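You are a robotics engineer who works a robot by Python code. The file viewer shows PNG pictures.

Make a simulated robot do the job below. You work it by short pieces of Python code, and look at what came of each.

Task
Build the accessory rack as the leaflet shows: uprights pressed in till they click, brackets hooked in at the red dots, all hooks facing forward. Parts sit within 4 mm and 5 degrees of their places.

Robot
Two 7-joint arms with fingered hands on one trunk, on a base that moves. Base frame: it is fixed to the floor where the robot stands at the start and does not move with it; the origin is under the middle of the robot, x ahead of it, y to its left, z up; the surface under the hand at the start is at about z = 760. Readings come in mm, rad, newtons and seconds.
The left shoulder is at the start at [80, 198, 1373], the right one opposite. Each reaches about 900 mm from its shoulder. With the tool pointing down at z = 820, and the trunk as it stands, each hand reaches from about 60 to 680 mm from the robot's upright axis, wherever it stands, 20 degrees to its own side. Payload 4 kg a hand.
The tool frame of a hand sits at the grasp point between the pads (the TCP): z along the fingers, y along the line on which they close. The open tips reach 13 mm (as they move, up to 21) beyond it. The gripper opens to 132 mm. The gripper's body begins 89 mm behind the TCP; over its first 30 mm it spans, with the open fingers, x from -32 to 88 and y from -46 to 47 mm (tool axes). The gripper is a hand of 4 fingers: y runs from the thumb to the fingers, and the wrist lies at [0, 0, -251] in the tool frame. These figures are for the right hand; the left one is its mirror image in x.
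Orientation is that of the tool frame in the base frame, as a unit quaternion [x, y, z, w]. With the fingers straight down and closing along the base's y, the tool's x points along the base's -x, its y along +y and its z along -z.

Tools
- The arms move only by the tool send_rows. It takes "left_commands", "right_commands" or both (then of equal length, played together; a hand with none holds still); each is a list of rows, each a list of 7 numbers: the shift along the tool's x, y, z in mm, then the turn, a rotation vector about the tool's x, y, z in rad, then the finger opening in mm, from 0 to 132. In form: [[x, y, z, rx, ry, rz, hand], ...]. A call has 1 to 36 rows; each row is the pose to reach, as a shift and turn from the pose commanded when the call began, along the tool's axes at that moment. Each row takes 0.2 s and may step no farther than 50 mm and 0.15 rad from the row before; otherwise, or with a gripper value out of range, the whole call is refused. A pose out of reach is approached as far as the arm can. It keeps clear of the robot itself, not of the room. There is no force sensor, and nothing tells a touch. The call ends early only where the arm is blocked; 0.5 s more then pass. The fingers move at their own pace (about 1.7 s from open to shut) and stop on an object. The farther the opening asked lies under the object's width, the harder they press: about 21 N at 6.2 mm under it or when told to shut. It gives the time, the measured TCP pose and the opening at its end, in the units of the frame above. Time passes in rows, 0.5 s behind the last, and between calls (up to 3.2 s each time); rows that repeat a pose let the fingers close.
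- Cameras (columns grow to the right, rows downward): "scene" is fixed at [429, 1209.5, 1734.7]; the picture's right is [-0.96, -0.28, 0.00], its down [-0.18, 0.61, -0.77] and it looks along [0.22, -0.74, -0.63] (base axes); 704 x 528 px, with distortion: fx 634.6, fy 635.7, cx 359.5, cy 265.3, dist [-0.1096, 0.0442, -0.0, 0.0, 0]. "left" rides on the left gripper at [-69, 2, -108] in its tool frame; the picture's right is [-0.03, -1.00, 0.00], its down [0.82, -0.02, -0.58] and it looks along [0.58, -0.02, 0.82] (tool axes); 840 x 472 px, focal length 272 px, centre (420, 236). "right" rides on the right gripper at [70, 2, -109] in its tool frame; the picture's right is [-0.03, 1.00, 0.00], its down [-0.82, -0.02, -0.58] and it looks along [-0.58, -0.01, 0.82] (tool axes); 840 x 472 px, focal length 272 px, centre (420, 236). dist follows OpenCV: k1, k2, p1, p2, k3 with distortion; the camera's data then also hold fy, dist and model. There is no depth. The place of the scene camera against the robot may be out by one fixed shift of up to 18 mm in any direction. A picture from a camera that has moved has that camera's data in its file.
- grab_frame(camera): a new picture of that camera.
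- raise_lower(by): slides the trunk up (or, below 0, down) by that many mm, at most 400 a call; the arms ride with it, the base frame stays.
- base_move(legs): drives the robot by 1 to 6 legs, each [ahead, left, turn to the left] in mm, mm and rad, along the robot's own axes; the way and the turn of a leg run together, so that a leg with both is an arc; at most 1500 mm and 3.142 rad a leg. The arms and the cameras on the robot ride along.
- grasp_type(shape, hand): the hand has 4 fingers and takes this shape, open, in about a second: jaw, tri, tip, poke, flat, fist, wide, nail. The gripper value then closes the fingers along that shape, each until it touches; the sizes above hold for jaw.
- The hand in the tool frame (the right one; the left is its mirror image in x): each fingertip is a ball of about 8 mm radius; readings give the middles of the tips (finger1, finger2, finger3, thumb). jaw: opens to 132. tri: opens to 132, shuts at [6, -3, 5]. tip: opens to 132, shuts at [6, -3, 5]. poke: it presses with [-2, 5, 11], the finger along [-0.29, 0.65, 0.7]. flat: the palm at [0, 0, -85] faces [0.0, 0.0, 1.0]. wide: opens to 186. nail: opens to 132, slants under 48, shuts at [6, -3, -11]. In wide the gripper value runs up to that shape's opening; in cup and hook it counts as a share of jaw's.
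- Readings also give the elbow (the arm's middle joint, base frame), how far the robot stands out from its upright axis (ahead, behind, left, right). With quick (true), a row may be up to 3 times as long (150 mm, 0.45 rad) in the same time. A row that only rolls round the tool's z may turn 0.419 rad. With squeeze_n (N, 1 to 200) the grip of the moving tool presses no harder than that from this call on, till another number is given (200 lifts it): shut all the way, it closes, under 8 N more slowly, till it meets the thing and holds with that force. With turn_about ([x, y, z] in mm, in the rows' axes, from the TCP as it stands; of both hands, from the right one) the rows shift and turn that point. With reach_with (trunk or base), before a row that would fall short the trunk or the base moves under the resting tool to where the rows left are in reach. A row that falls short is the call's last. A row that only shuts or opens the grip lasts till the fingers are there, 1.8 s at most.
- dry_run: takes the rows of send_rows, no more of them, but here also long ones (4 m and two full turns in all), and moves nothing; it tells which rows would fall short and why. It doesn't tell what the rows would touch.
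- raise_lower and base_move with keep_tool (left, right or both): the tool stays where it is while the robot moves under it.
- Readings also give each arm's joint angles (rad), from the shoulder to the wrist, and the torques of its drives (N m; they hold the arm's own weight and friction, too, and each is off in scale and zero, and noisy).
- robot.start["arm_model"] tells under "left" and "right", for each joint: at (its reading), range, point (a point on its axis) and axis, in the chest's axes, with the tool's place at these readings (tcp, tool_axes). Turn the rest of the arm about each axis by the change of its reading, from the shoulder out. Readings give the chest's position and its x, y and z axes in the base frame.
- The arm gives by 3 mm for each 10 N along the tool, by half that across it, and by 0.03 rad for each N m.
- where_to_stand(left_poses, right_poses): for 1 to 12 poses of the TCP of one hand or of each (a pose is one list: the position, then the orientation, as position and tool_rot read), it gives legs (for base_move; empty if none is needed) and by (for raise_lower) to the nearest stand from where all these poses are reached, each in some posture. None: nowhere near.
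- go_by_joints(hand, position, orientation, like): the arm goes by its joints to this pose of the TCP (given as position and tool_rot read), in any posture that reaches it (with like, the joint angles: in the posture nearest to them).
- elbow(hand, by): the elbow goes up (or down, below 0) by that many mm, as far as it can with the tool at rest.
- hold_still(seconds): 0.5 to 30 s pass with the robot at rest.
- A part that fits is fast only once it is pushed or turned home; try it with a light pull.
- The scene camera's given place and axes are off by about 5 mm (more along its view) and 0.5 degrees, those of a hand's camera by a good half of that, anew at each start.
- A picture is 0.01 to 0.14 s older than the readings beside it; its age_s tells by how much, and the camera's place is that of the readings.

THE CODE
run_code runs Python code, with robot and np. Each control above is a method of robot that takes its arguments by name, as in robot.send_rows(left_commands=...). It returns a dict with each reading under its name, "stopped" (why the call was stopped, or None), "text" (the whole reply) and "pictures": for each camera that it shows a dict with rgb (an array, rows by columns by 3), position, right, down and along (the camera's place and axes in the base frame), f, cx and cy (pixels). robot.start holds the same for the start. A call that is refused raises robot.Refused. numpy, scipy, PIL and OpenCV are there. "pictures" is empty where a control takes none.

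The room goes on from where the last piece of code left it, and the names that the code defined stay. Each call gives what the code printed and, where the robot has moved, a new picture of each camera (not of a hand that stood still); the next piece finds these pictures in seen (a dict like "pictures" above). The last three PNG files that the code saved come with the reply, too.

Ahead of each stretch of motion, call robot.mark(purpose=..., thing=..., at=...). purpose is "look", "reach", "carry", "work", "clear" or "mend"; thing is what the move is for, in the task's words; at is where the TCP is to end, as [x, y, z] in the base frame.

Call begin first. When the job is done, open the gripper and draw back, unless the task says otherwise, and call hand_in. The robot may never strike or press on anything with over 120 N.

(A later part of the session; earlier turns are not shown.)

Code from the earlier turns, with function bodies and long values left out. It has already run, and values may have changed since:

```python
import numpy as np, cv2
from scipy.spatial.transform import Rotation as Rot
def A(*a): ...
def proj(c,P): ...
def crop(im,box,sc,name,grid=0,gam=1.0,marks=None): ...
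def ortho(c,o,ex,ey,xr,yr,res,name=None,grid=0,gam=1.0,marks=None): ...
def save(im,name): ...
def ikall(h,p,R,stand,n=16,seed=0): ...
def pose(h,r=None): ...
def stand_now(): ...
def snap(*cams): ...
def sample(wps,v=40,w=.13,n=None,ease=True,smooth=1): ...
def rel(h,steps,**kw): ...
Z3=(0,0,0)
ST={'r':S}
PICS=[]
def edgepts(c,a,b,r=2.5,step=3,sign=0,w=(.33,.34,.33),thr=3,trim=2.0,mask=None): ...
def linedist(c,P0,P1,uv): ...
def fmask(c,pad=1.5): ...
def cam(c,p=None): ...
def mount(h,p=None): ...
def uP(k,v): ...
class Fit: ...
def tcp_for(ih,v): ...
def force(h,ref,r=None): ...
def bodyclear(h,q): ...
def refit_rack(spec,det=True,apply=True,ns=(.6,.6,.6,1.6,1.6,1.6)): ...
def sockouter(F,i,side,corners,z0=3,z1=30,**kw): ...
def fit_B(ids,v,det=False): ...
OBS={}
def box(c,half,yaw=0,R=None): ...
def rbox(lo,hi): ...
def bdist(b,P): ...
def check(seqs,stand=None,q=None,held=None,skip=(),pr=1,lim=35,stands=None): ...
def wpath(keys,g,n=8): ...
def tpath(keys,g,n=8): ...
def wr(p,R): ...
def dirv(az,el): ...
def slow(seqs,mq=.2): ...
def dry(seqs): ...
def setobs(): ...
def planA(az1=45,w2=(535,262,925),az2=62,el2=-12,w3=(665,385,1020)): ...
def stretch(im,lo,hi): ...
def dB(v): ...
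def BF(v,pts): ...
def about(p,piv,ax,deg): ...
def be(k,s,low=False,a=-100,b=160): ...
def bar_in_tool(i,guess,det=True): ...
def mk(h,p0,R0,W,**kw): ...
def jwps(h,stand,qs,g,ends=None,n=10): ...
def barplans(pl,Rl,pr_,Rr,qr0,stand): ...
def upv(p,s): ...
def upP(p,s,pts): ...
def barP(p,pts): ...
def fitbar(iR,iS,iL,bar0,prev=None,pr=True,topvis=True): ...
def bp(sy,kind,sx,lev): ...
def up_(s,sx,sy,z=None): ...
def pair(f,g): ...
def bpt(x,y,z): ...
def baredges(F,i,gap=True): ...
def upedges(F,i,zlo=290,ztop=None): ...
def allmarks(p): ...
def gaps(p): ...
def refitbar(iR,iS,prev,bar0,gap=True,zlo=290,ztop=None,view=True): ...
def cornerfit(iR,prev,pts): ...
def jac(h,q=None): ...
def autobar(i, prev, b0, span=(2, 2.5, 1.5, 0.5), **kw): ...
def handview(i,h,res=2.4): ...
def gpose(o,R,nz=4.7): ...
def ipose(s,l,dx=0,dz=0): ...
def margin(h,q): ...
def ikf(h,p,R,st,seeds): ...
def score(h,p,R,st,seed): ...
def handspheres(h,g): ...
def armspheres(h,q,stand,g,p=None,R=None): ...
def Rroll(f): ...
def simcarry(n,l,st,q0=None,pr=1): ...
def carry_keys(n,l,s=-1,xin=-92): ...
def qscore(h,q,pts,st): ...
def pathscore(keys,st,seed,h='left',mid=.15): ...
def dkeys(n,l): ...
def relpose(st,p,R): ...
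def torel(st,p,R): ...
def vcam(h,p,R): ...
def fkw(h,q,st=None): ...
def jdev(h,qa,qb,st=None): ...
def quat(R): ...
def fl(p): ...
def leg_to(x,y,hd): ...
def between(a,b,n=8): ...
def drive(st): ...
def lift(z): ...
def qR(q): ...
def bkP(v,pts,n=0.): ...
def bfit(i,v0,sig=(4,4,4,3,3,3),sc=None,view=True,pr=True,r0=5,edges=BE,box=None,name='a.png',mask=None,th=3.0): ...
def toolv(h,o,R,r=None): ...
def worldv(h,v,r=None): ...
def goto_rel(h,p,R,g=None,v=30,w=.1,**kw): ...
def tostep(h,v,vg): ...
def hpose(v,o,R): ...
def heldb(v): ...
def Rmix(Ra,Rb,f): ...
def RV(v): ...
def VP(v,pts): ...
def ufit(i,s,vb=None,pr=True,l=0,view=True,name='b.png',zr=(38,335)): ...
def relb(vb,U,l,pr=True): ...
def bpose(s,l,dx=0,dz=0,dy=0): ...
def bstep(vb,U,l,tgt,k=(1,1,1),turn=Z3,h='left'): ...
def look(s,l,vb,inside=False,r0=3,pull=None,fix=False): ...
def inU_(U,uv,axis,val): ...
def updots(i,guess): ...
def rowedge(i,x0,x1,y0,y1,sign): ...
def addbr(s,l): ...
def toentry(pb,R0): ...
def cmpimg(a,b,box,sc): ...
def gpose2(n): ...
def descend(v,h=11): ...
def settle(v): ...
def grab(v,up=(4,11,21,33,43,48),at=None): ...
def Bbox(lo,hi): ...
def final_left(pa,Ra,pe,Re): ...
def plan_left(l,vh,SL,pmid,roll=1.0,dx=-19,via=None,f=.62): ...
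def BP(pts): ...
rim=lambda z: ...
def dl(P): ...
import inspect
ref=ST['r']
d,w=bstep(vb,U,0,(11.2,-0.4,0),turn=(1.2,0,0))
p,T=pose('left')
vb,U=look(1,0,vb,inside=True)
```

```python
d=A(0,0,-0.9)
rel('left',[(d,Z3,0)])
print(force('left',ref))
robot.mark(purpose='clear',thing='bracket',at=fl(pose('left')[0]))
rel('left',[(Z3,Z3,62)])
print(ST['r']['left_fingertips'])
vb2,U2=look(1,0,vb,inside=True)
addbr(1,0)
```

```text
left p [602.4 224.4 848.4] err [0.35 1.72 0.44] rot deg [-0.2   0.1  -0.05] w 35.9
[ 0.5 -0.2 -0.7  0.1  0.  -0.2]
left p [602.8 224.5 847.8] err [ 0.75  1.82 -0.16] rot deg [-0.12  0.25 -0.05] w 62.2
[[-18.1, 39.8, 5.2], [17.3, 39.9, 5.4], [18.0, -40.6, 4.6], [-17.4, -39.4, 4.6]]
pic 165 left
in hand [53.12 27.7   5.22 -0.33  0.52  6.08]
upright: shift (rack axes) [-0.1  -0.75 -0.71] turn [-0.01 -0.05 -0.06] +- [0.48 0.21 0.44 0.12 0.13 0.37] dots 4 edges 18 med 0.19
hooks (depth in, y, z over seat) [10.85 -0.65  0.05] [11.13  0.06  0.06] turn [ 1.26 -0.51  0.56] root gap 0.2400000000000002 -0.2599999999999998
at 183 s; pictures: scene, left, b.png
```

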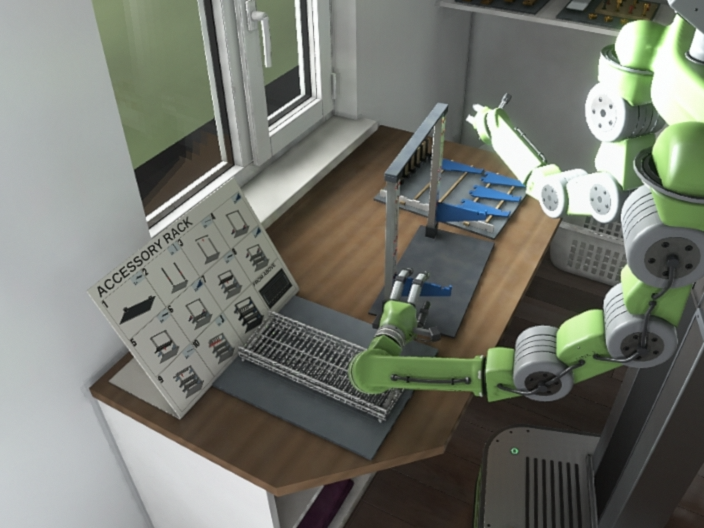

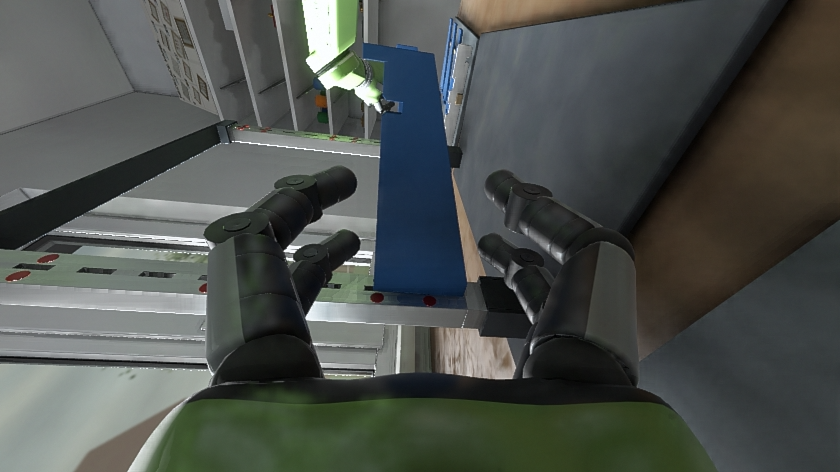

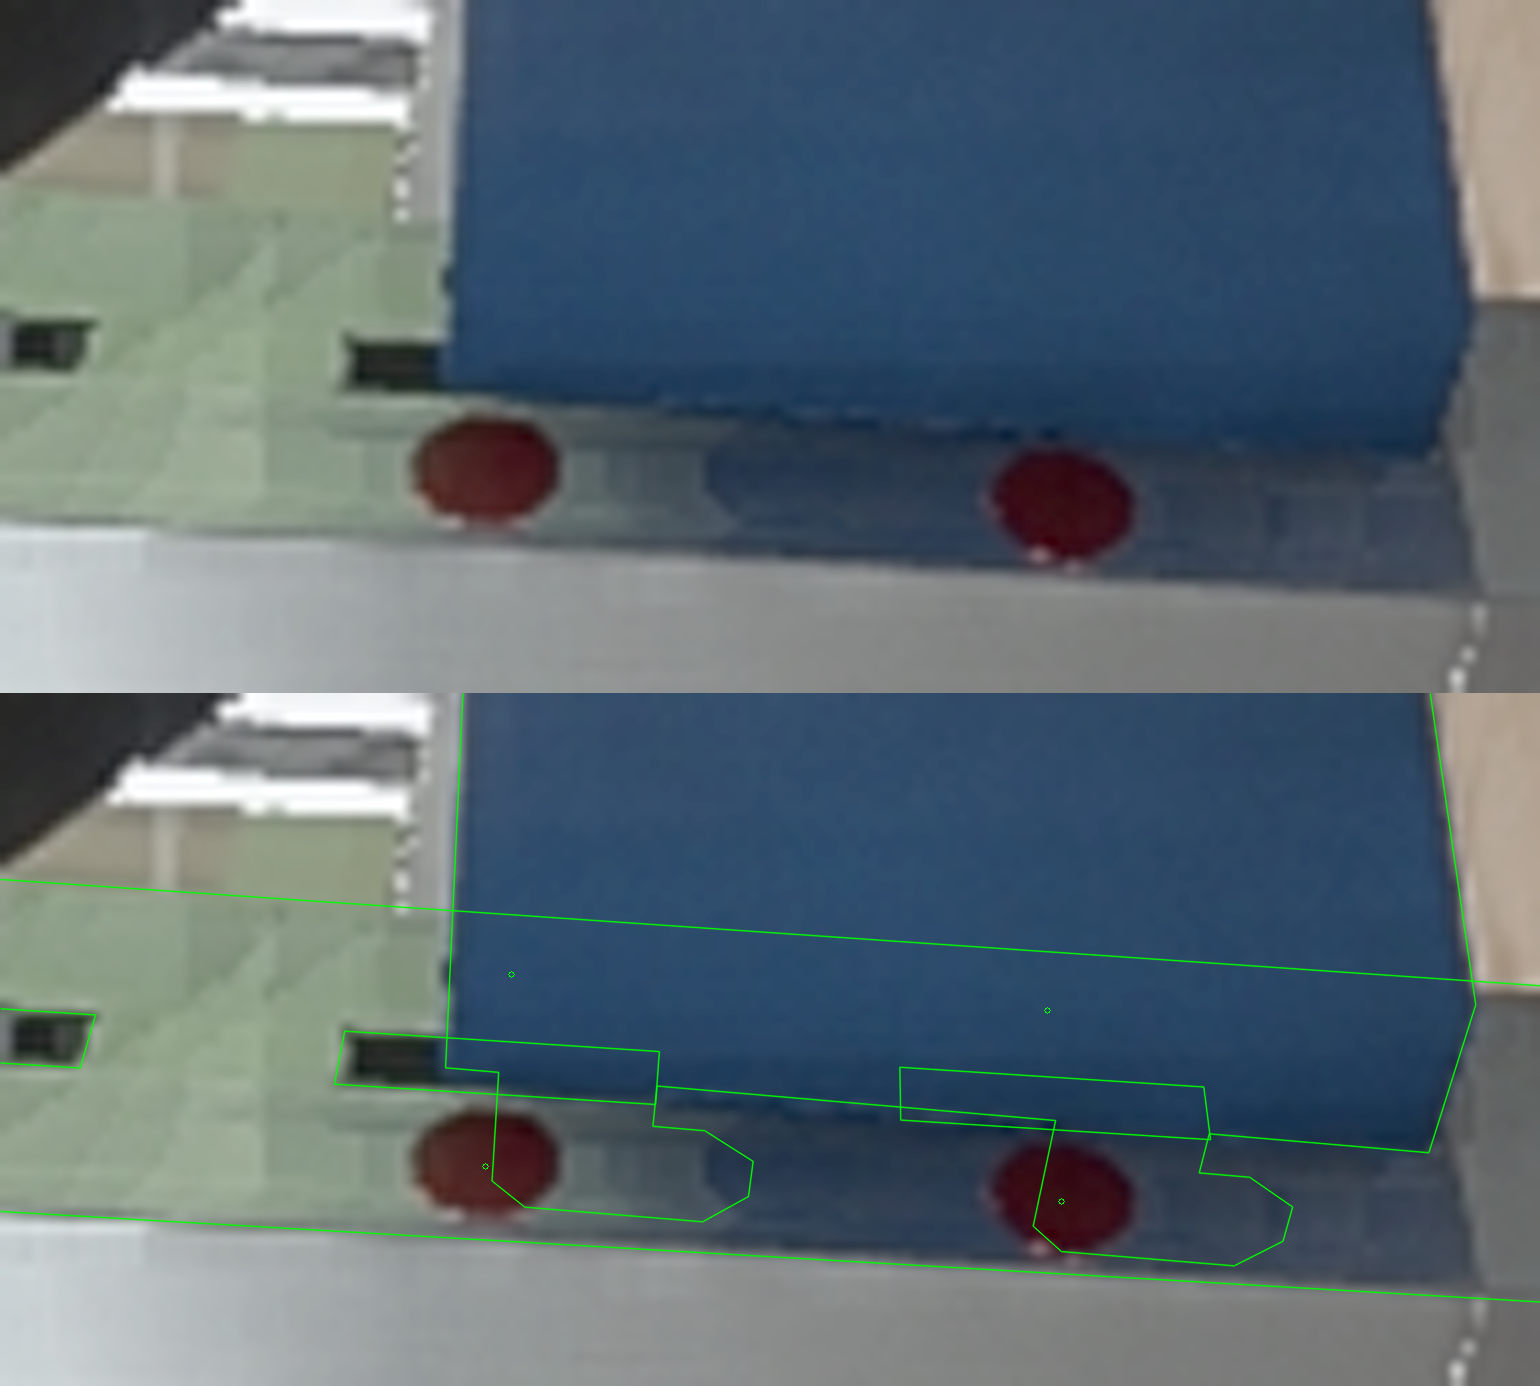

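```python
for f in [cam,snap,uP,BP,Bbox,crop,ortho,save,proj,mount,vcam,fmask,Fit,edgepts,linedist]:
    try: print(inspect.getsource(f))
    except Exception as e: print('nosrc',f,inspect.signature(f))
c=cam(165); print(c.keys())
for i in range(0,166):
    try: c=cam(i)
    except Exception as e: continue
    if c.get('name','')=='scene': continue
    P=A(751,430,800); v=P-c['position']; z=v@c['along']
    if z>0:
        uv=proj(c,P[None])[0] if np.ndim(proj(c,P[None]))==2 else proj(c,P)
        if 0<uv[0]<840 and 0<uv[1]<472 and np.linalg.norm(v)<600: print(i,c.get('name'),np.round(c['position']),np.round(uv),round(np.linalg.norm(v)))
```

```text
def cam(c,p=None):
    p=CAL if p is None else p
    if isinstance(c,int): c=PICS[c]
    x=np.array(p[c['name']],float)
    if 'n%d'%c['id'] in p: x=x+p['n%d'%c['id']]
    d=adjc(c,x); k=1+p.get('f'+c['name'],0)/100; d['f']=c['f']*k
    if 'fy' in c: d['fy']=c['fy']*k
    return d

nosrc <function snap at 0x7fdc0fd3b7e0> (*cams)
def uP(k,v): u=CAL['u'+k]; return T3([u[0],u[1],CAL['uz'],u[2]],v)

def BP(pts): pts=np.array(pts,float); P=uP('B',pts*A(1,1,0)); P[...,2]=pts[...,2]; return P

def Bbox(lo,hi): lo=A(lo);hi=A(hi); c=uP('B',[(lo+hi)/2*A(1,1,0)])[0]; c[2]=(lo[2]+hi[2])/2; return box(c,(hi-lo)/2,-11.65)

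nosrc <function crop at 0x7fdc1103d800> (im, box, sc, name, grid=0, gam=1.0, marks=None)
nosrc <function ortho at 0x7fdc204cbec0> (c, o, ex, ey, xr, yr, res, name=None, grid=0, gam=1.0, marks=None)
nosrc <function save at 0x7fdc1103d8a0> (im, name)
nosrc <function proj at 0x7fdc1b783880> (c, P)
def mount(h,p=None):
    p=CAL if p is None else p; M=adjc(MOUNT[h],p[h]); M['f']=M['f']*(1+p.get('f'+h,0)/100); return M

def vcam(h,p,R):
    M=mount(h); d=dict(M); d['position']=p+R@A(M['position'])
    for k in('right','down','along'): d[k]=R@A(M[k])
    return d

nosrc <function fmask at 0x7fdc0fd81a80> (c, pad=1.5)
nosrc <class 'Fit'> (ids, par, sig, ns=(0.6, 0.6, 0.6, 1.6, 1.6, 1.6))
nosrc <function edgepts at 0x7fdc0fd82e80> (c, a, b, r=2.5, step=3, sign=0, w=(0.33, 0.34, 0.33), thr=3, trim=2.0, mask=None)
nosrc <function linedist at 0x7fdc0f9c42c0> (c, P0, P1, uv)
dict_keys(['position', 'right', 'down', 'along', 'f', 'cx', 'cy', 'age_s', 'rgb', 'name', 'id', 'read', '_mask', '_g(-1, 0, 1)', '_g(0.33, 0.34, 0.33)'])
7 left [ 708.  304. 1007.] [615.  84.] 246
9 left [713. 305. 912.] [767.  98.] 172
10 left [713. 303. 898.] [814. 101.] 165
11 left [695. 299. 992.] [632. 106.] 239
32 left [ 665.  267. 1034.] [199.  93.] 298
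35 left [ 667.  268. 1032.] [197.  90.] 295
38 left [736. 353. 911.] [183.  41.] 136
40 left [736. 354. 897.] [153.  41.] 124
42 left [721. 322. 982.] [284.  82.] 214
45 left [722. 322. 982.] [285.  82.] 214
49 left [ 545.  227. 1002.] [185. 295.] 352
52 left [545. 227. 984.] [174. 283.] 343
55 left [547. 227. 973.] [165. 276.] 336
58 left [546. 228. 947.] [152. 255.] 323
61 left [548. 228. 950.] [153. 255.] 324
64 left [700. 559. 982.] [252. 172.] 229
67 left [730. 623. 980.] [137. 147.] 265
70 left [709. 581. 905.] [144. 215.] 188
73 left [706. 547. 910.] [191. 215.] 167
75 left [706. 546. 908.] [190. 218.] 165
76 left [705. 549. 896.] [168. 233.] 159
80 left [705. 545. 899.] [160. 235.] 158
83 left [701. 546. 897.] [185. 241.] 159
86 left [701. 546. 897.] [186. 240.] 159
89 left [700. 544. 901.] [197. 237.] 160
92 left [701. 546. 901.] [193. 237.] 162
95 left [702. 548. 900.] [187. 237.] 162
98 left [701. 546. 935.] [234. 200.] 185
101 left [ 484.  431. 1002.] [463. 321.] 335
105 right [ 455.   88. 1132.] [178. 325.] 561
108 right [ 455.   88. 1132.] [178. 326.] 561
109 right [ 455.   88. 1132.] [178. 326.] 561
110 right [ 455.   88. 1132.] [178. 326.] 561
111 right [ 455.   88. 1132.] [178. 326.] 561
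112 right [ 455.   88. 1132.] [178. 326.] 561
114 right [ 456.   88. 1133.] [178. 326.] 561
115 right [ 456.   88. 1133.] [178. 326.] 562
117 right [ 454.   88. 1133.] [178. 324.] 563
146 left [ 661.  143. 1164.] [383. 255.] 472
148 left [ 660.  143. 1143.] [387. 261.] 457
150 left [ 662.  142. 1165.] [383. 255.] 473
at 183 s; pictures: none, as the robot has not moved
```

```python
from PIL import Image
ims=[cam(i)['rgb'] for i in (64,67,98,101,73,146)]
M=np.vstack([np.hstack(ims[0:2]),np.hstack(ims[2:4]),np.hstack(ims[4:6])]); Image.fromarray(M).save('a.png')
ims=[cam(i)['rgb'] for i in (7,11,32,42,38,58)]
M=np.vstack([np.hstack(ims[0:2]),np.hstack(ims[2:4]),np.hstack(ims[4:6])]); Image.fromarray(M).save('b.png')
```

```text
at 183 s; pictures: a.png, b.png
```

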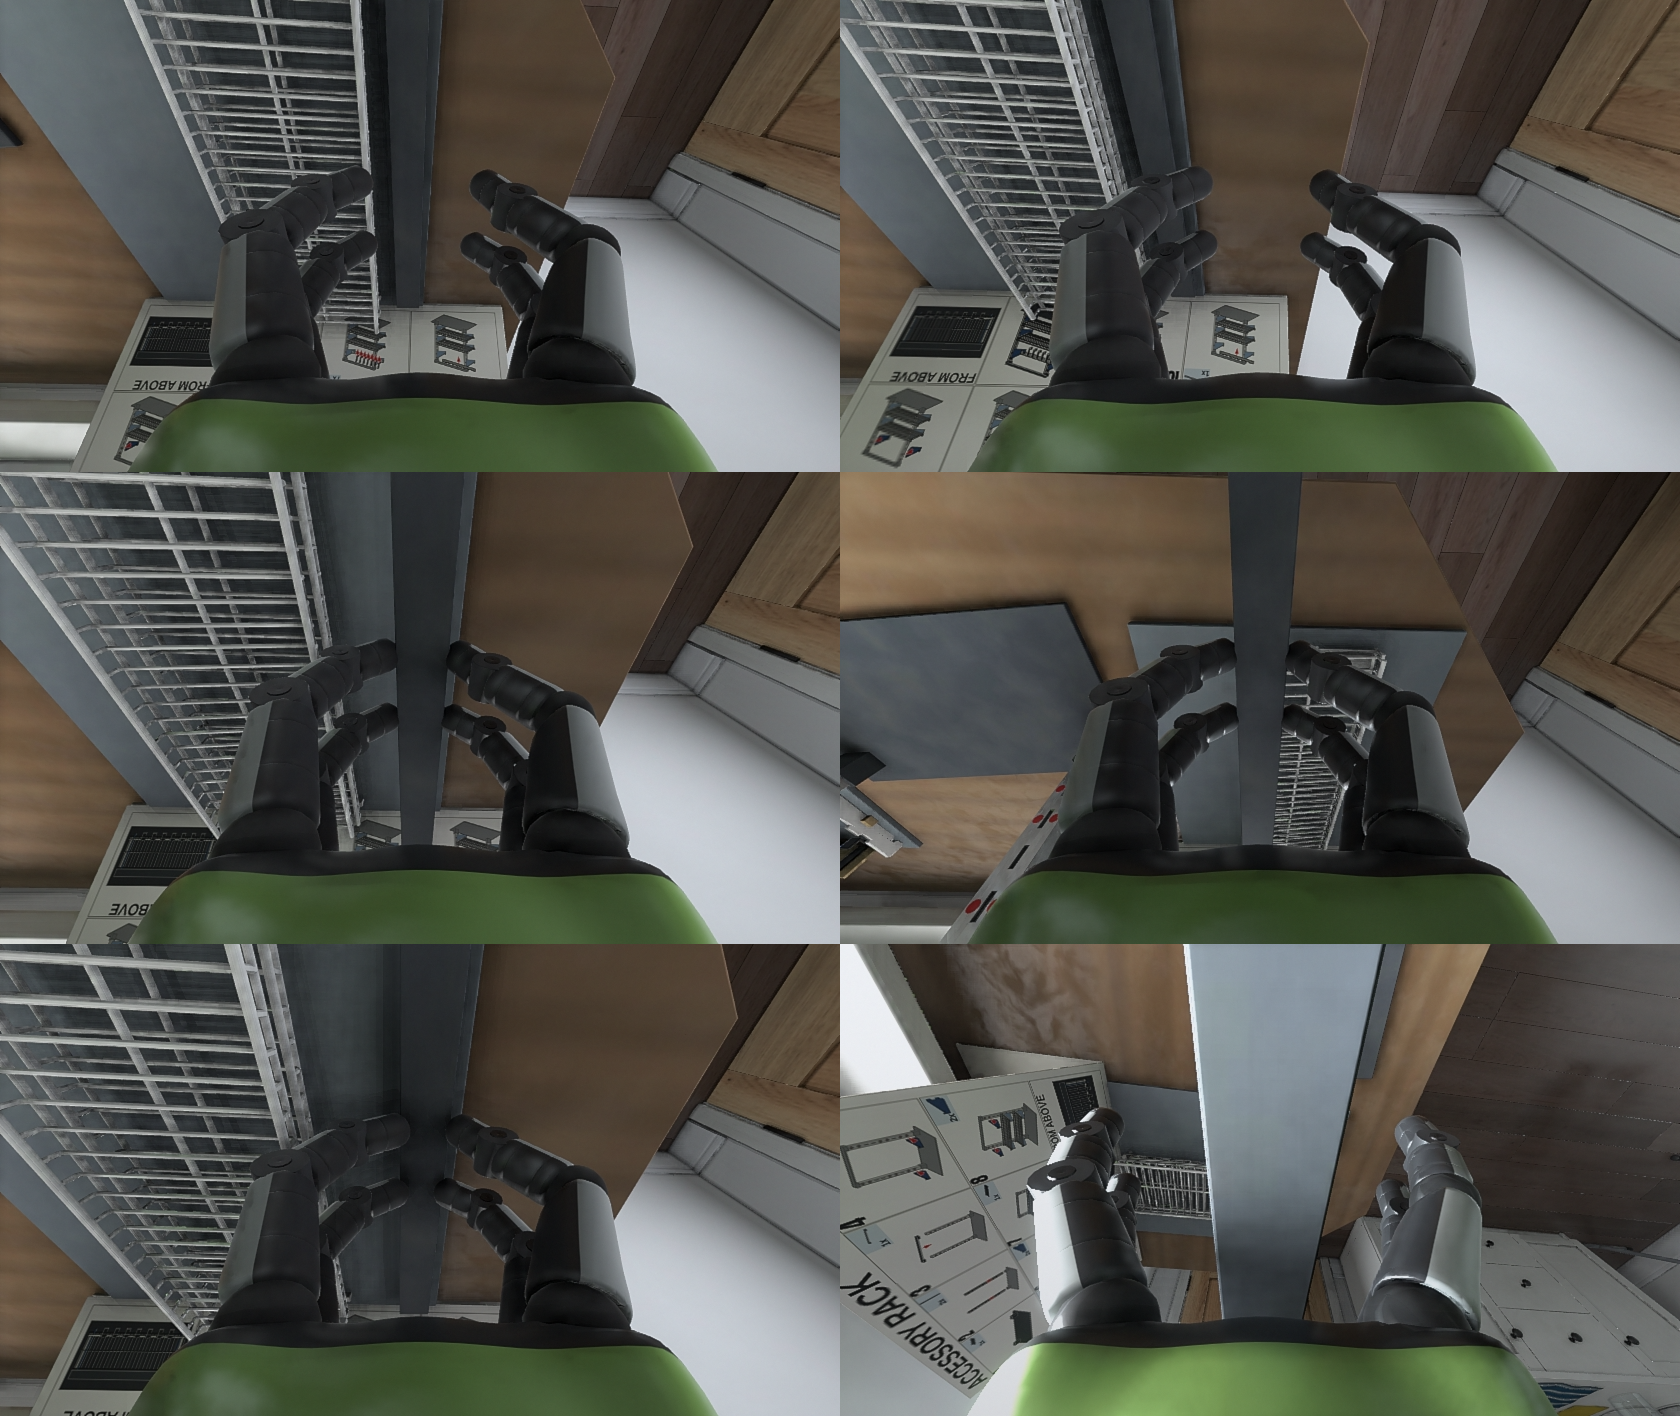

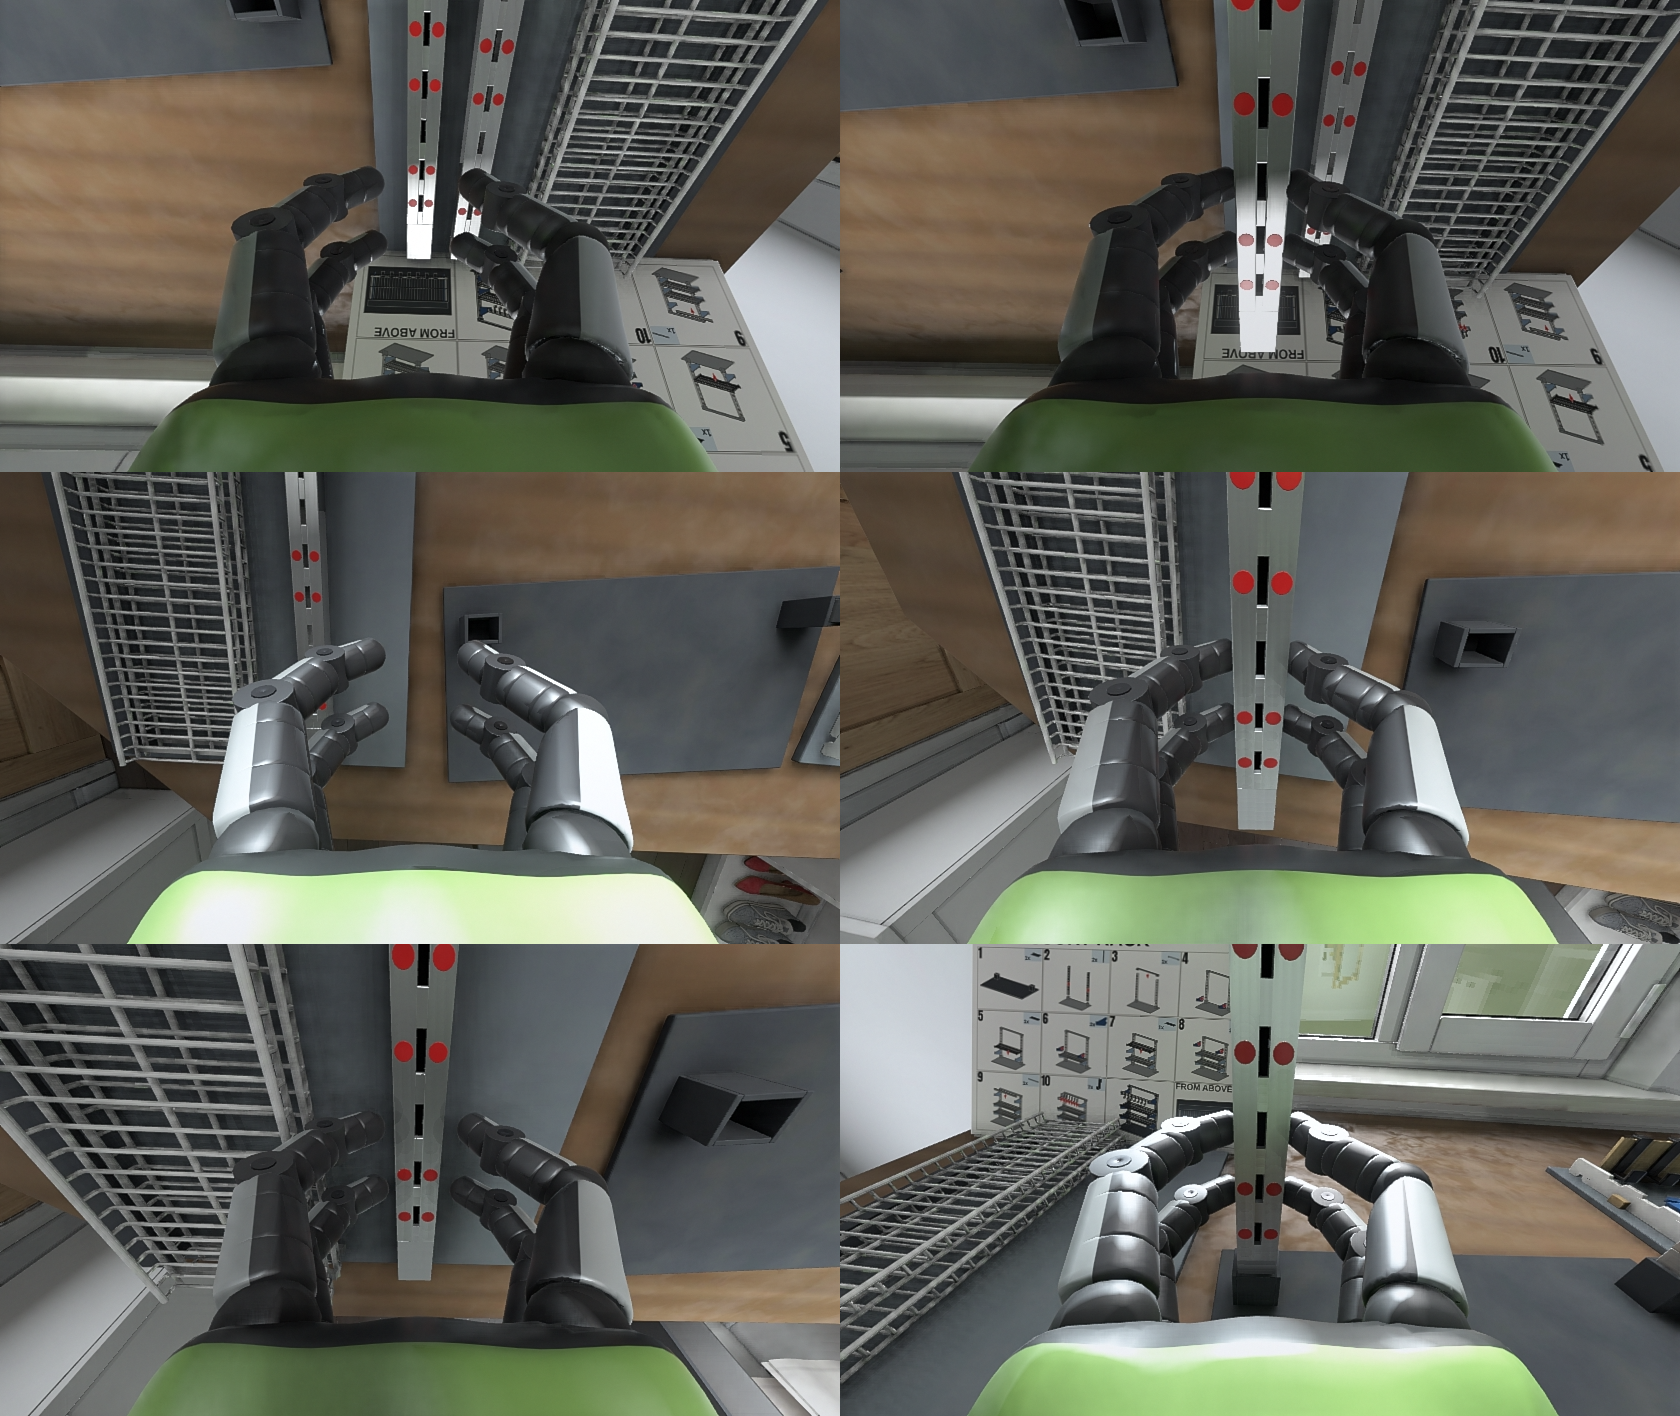

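```python
for nm,P in (('near',BP([(-45,80,795)])[0]),('far',BP([(275,80,795)])[0])):
  L=[]
  for i in range(0,166):
    try: c=cam(i)
    except Exception as e: continue
    if c['name']=='scene': continue
    v=P-c['position']; z=v@c['along']
    if z>0:
        uv=proj(c,P[None])[0]
        if 0<uv[0]<840 and 0<uv[1]<380 and np.linalg.norm(v)<450: L.append((i,np.round(uv).tolist(),round(z)))
  print(nm,P,L)
```

```text
near [595.11 461.37 795.  ] [(32, [231.0, 278.0], 257), (35, [232.0, 277.0], 256), (38, [299.0, 327.0], 186), (40, [293.0, 346.0], 174), (42, [316.0, 284.0], 244), (45, [317.0, 284.0], 245), (101, [481.0, 196.0], 229)]
far [908.52 396.76 795.  ] [(7, [541.0, 261.0], 279), (9, [591.0, 343.0], 197), (10, [603.0, 357.0], 186), (11, [552.0, 280.0], 272), (52, [271.0, 206.0], 386), (55, [268.0, 201.0], 378), (58, [263.0, 186.0], 365), (61, [263.0, 184.0], 365), (64, [303.0, 315.0], 287), (67, [231.0, 305.0], 275), (70, [255.0, 375.0], 229), (98, [303.0, 355.0], 248)]
at 183 s; pictures: none, as the robot has not moved
```

```python
import cv2
def big(i,box,sc,gam=1.0):
    im=cam(i)['rgb'] if isinstance(i,int) else i
    x0,y0,x1,y1=box; a=cv2.resize(im[y0:y1,x0:x1],None,fx=sc,fy=sc,interpolation=cv2.INTER_CUBIC)
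    return (255*(a/255.)**gam).clip(0,255).astype(np.uint8)
def tile(ims,n,name):
    h=max(i.shape[0] for i in ims); w=max(i.shape[1] for i in ims); m=int(np.ceil(len(ims)/n)); M=np.zeros((h*m,w*n,3),np.uint8)
    for k,i in enumerate(ims): M[k//n*h:k//n*h+i.shape[0],k%n*w:k%n*w+i.shape[1]]=i
    Image.fromarray(M).save(name)
tile([big(101,(430,150,560,280),6,.8),big(32,(100,200,230,330),6,.8),big(38,(100,250,230,380),6,.8),big(42,(150,200,280,330),6,.8)],2,'a.png')
tile([big(64,(290,250,420,380),6,.8),big(67,(130,250,260,380),6,.8),big(58,(180,120,310,250),6,.8),big(7,(560,200,690,330),6,.8)],2,'b.png')
sc=[i for i in range(166) if i in range(len(PICS)) and PICS[i]['name']=='scene'] if isinstance(PICS,list) else [i for i in PICS if PICS[i]['name']=='scene']
print(sc)
tile([big(7,(660,330,790,440),6),big(7,(350,255,480,365),6),big(64,(110,290,240,400),6),big(67,(20,280,150,390),6)],2,'c.png')
```

```text
[0, 3, 6, 12, 13, 16, 19, 22, 25, 28, 31, 34, 37, 41, 44, 47, 48, 51, 54, 57, 60, 63, 66, 69, 72, 77, 79, 82, 85, 88, 91, 94, 97, 100, 103, 106, 119, 135, 137, 139, 141, 143, 145, 147, 149, 156, 159]
at 183 s; pictures: a.png, b.png, c.png
```

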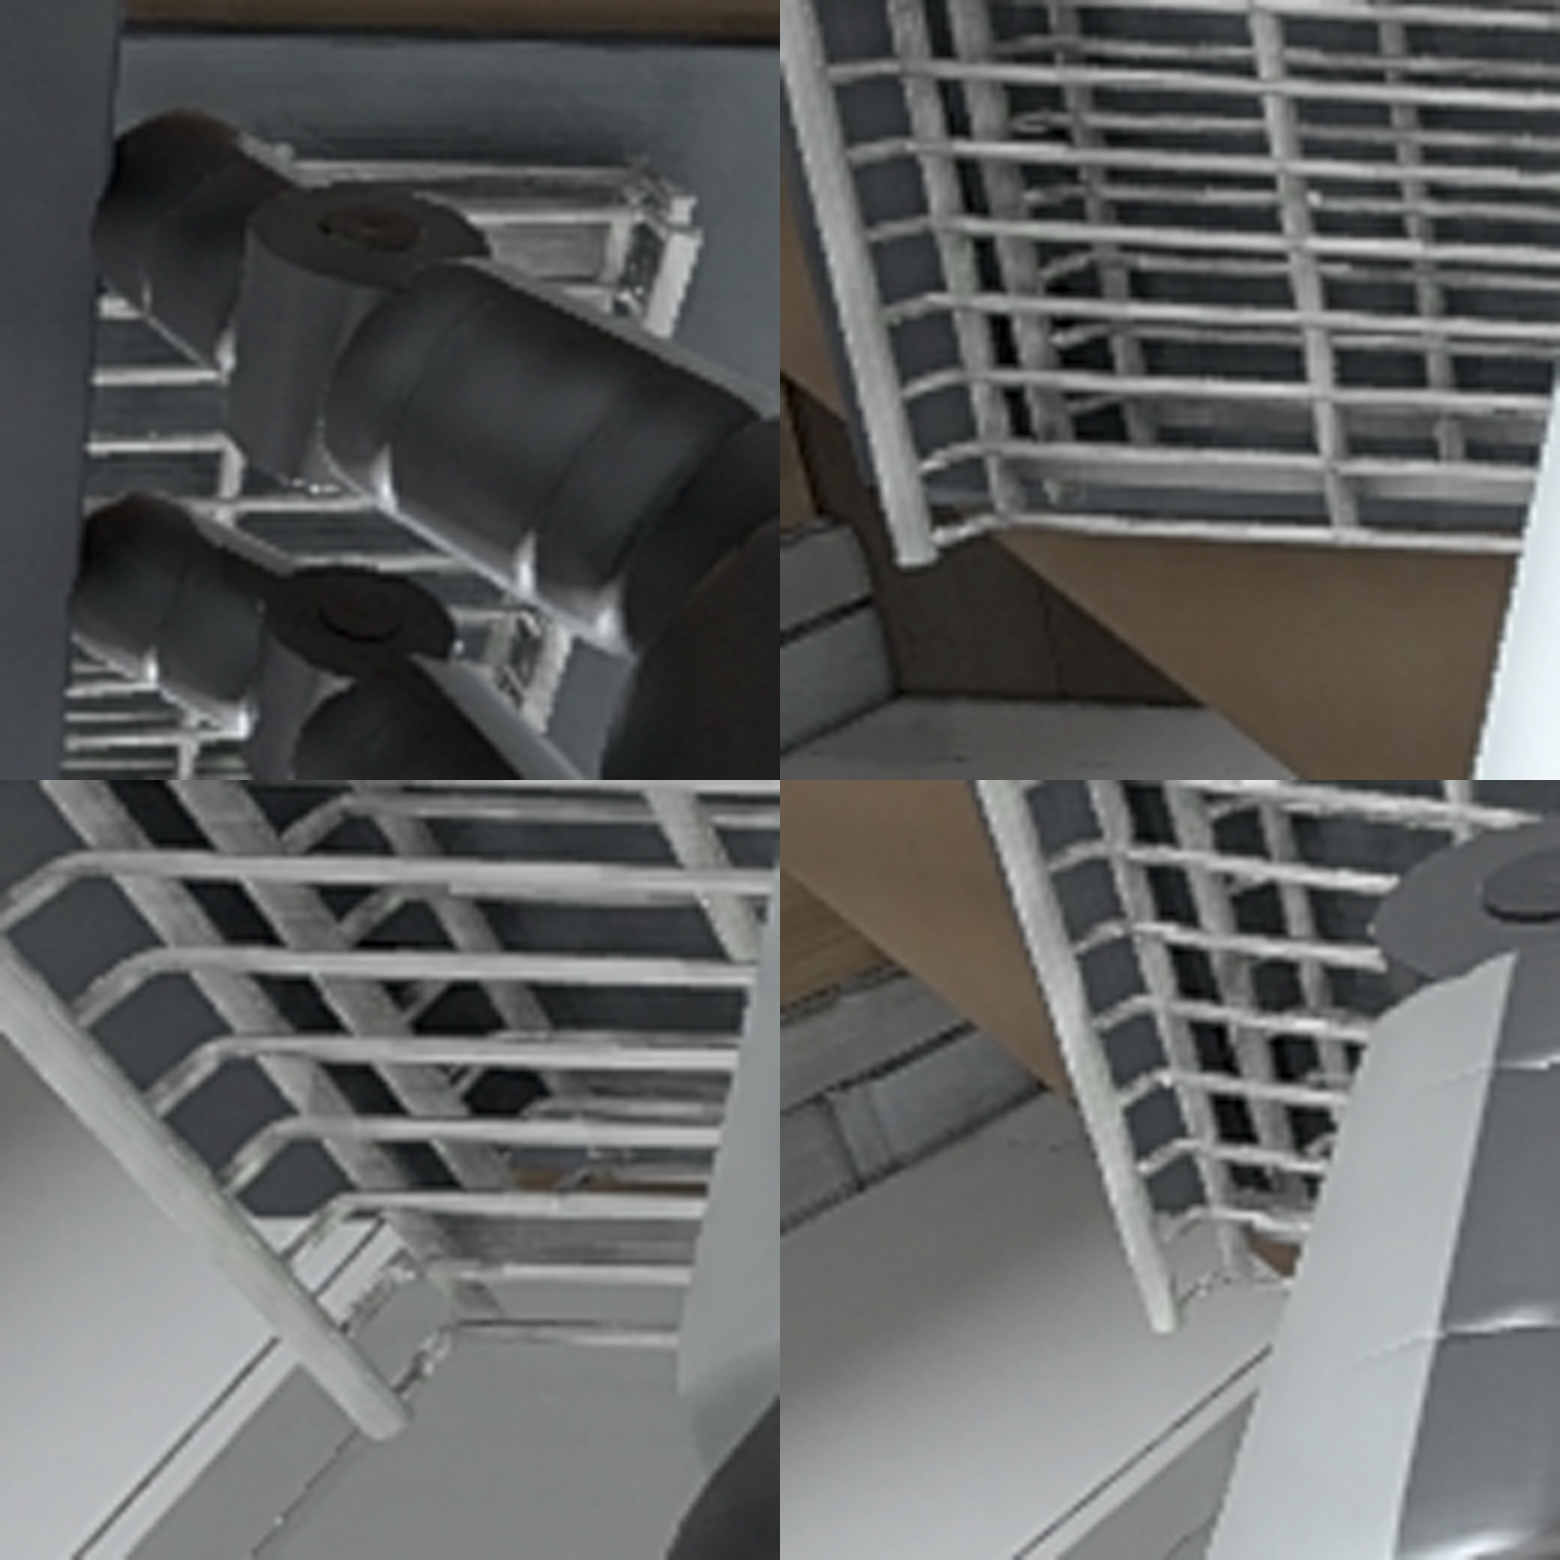

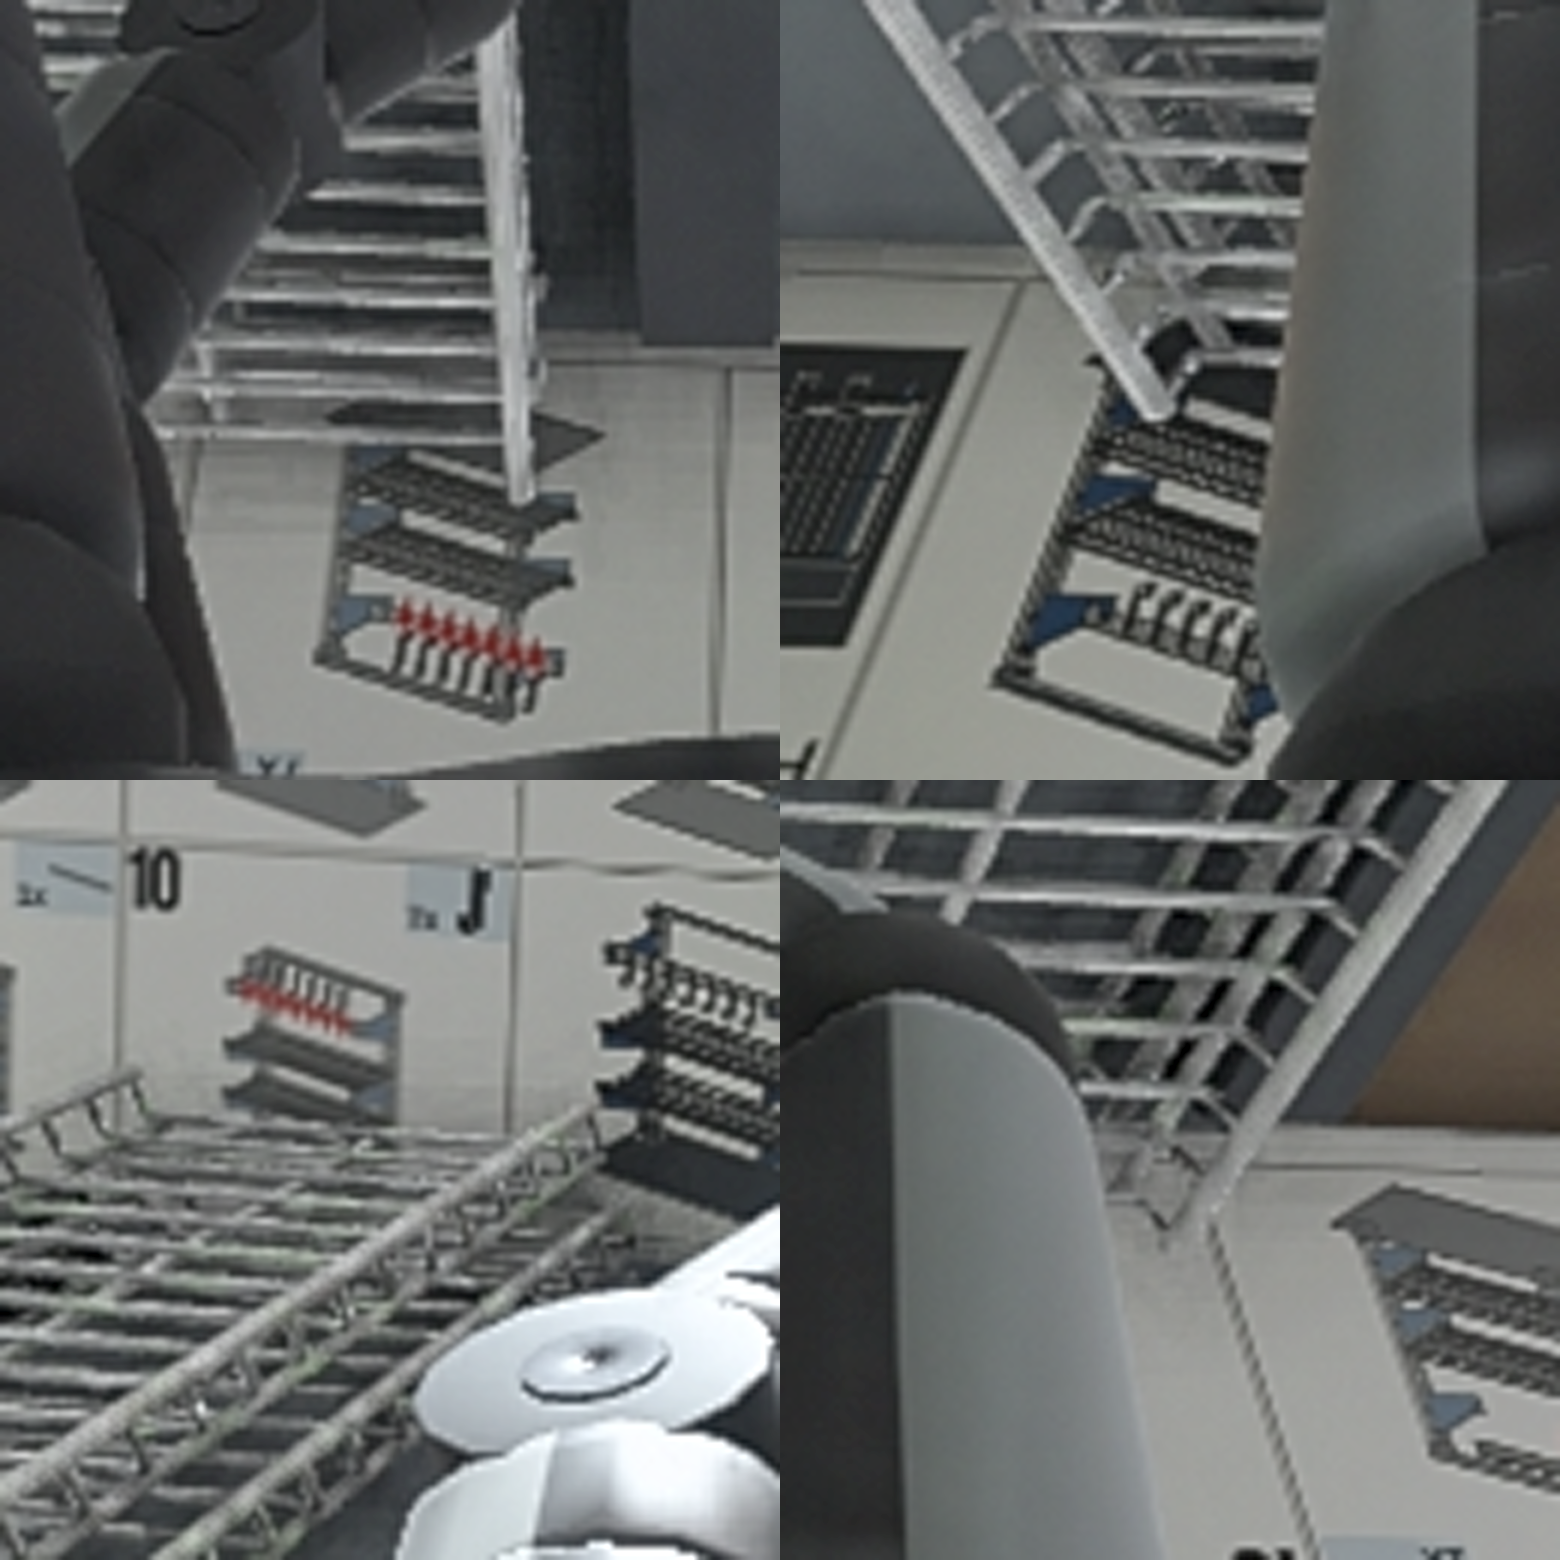

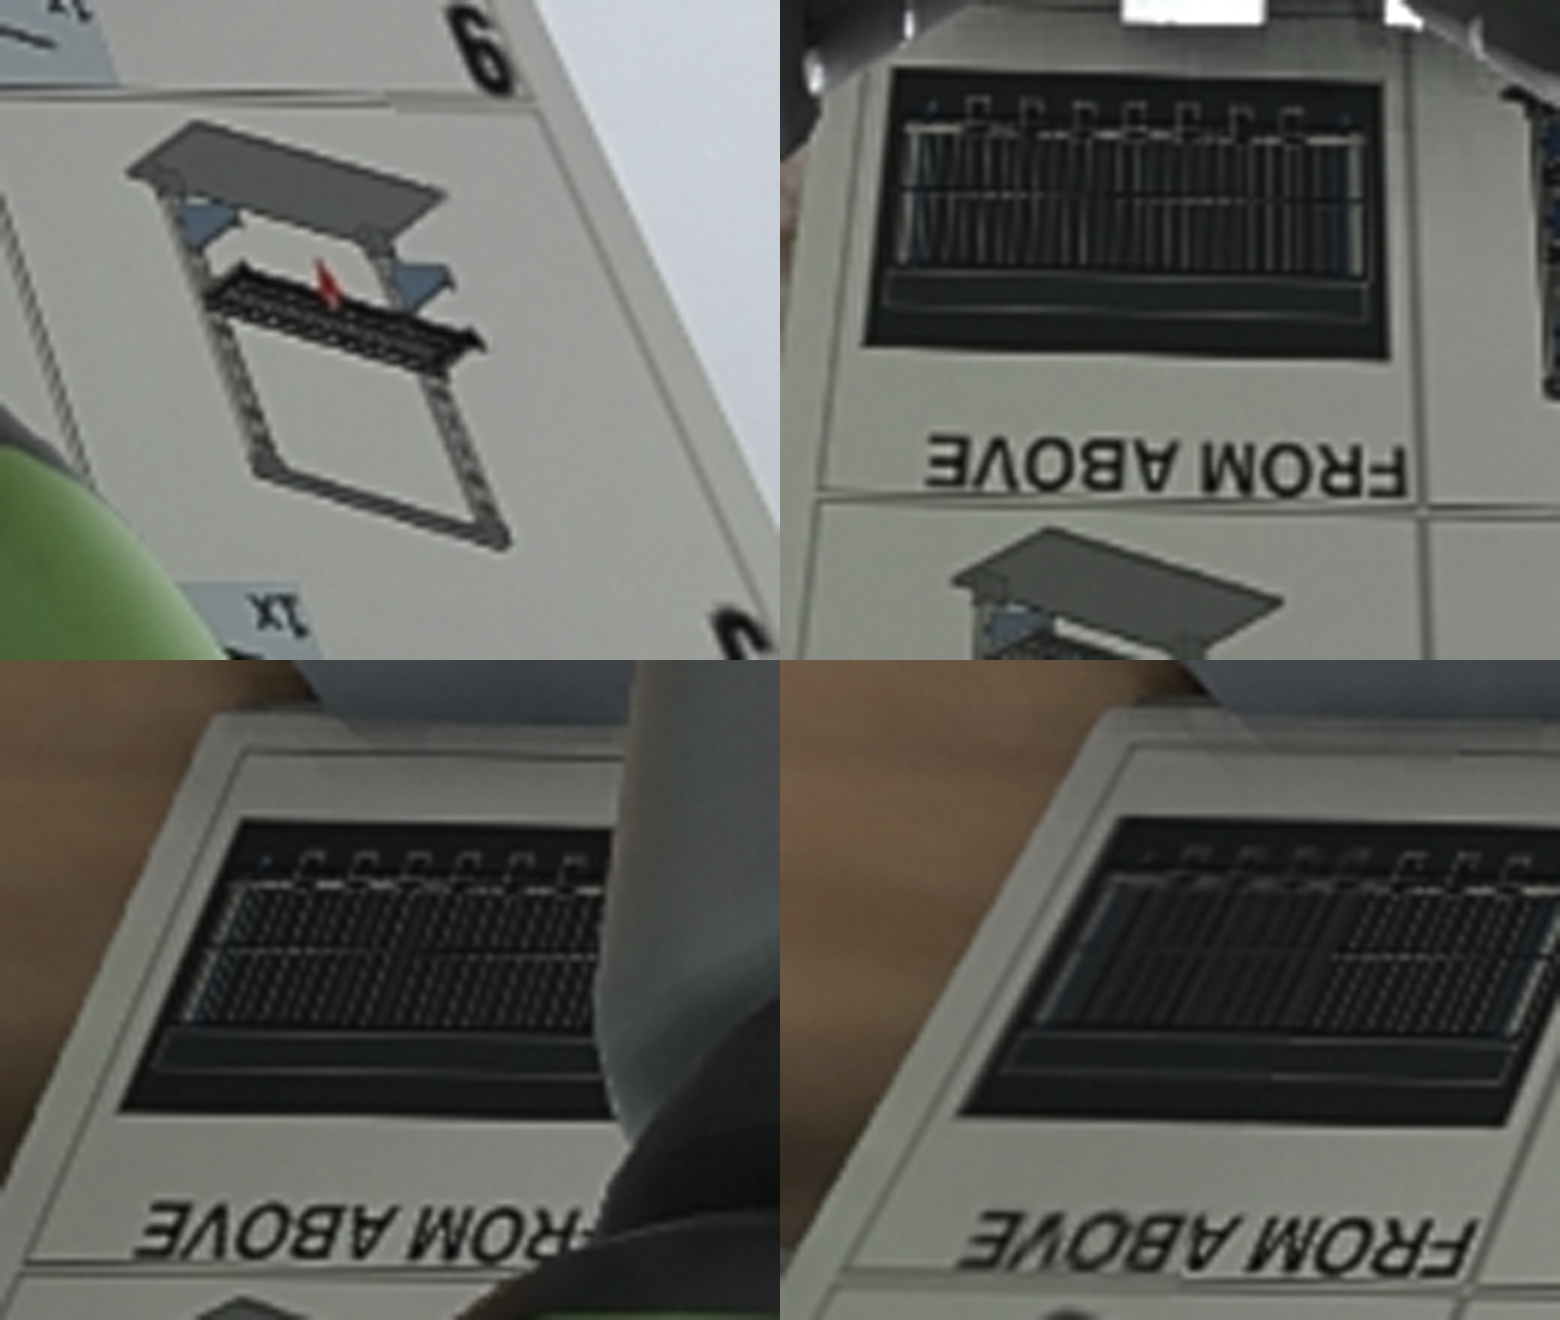

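```python
am=robot.start['arm_model']['left']
try:
    print([j['range'] for j in am['joints']])
except Exception as e: print(am)
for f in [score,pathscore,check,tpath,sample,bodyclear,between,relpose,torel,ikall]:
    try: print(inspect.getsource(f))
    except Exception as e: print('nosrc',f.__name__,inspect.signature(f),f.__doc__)
print(OBS.keys(), stand_now(), ST['r']['left_joint angles'])
```

```text
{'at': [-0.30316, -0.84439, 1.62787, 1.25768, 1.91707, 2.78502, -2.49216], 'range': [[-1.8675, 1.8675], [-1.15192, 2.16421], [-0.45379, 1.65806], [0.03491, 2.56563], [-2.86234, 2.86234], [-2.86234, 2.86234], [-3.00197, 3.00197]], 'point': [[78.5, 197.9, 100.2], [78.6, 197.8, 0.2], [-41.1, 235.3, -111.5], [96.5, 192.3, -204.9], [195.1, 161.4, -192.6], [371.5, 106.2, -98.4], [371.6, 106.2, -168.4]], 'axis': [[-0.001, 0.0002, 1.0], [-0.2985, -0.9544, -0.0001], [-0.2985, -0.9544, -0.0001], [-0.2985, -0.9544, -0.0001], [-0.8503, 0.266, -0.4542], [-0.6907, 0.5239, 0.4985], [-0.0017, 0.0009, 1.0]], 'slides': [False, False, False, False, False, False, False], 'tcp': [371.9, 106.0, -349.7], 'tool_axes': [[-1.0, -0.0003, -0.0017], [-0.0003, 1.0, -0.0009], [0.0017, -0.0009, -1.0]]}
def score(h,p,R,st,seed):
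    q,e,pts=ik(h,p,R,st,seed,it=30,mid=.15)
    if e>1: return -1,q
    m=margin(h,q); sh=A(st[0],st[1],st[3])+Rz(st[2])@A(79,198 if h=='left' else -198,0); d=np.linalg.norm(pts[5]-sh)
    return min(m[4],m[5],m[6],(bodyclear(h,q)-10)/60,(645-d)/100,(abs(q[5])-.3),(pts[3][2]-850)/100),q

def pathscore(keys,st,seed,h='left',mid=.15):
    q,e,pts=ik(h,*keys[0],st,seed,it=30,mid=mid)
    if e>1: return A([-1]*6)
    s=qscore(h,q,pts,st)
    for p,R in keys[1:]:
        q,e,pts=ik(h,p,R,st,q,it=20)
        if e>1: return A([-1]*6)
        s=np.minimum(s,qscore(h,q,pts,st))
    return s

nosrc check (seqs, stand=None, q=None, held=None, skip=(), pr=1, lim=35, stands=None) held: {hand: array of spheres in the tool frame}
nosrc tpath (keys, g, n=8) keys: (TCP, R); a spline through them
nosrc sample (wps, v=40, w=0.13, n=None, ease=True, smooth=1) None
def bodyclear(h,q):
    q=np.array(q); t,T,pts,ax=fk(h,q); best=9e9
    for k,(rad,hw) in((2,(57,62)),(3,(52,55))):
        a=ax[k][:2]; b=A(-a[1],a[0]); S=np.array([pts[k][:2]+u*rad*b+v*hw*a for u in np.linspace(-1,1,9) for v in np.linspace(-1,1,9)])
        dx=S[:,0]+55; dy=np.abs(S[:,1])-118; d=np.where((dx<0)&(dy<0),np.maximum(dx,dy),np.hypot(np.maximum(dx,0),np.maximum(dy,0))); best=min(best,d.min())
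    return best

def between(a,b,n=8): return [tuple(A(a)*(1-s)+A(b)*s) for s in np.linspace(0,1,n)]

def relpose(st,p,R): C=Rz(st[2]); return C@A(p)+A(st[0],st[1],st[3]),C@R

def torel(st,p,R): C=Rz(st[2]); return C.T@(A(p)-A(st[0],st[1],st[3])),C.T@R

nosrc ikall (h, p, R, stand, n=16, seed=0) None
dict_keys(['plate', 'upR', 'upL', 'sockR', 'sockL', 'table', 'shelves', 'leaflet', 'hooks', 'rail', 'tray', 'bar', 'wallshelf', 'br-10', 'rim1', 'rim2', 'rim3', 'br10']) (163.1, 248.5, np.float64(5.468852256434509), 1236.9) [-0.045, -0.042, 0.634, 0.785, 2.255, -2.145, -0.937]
at 183 s; pictures: none, as the robot has not moved
```

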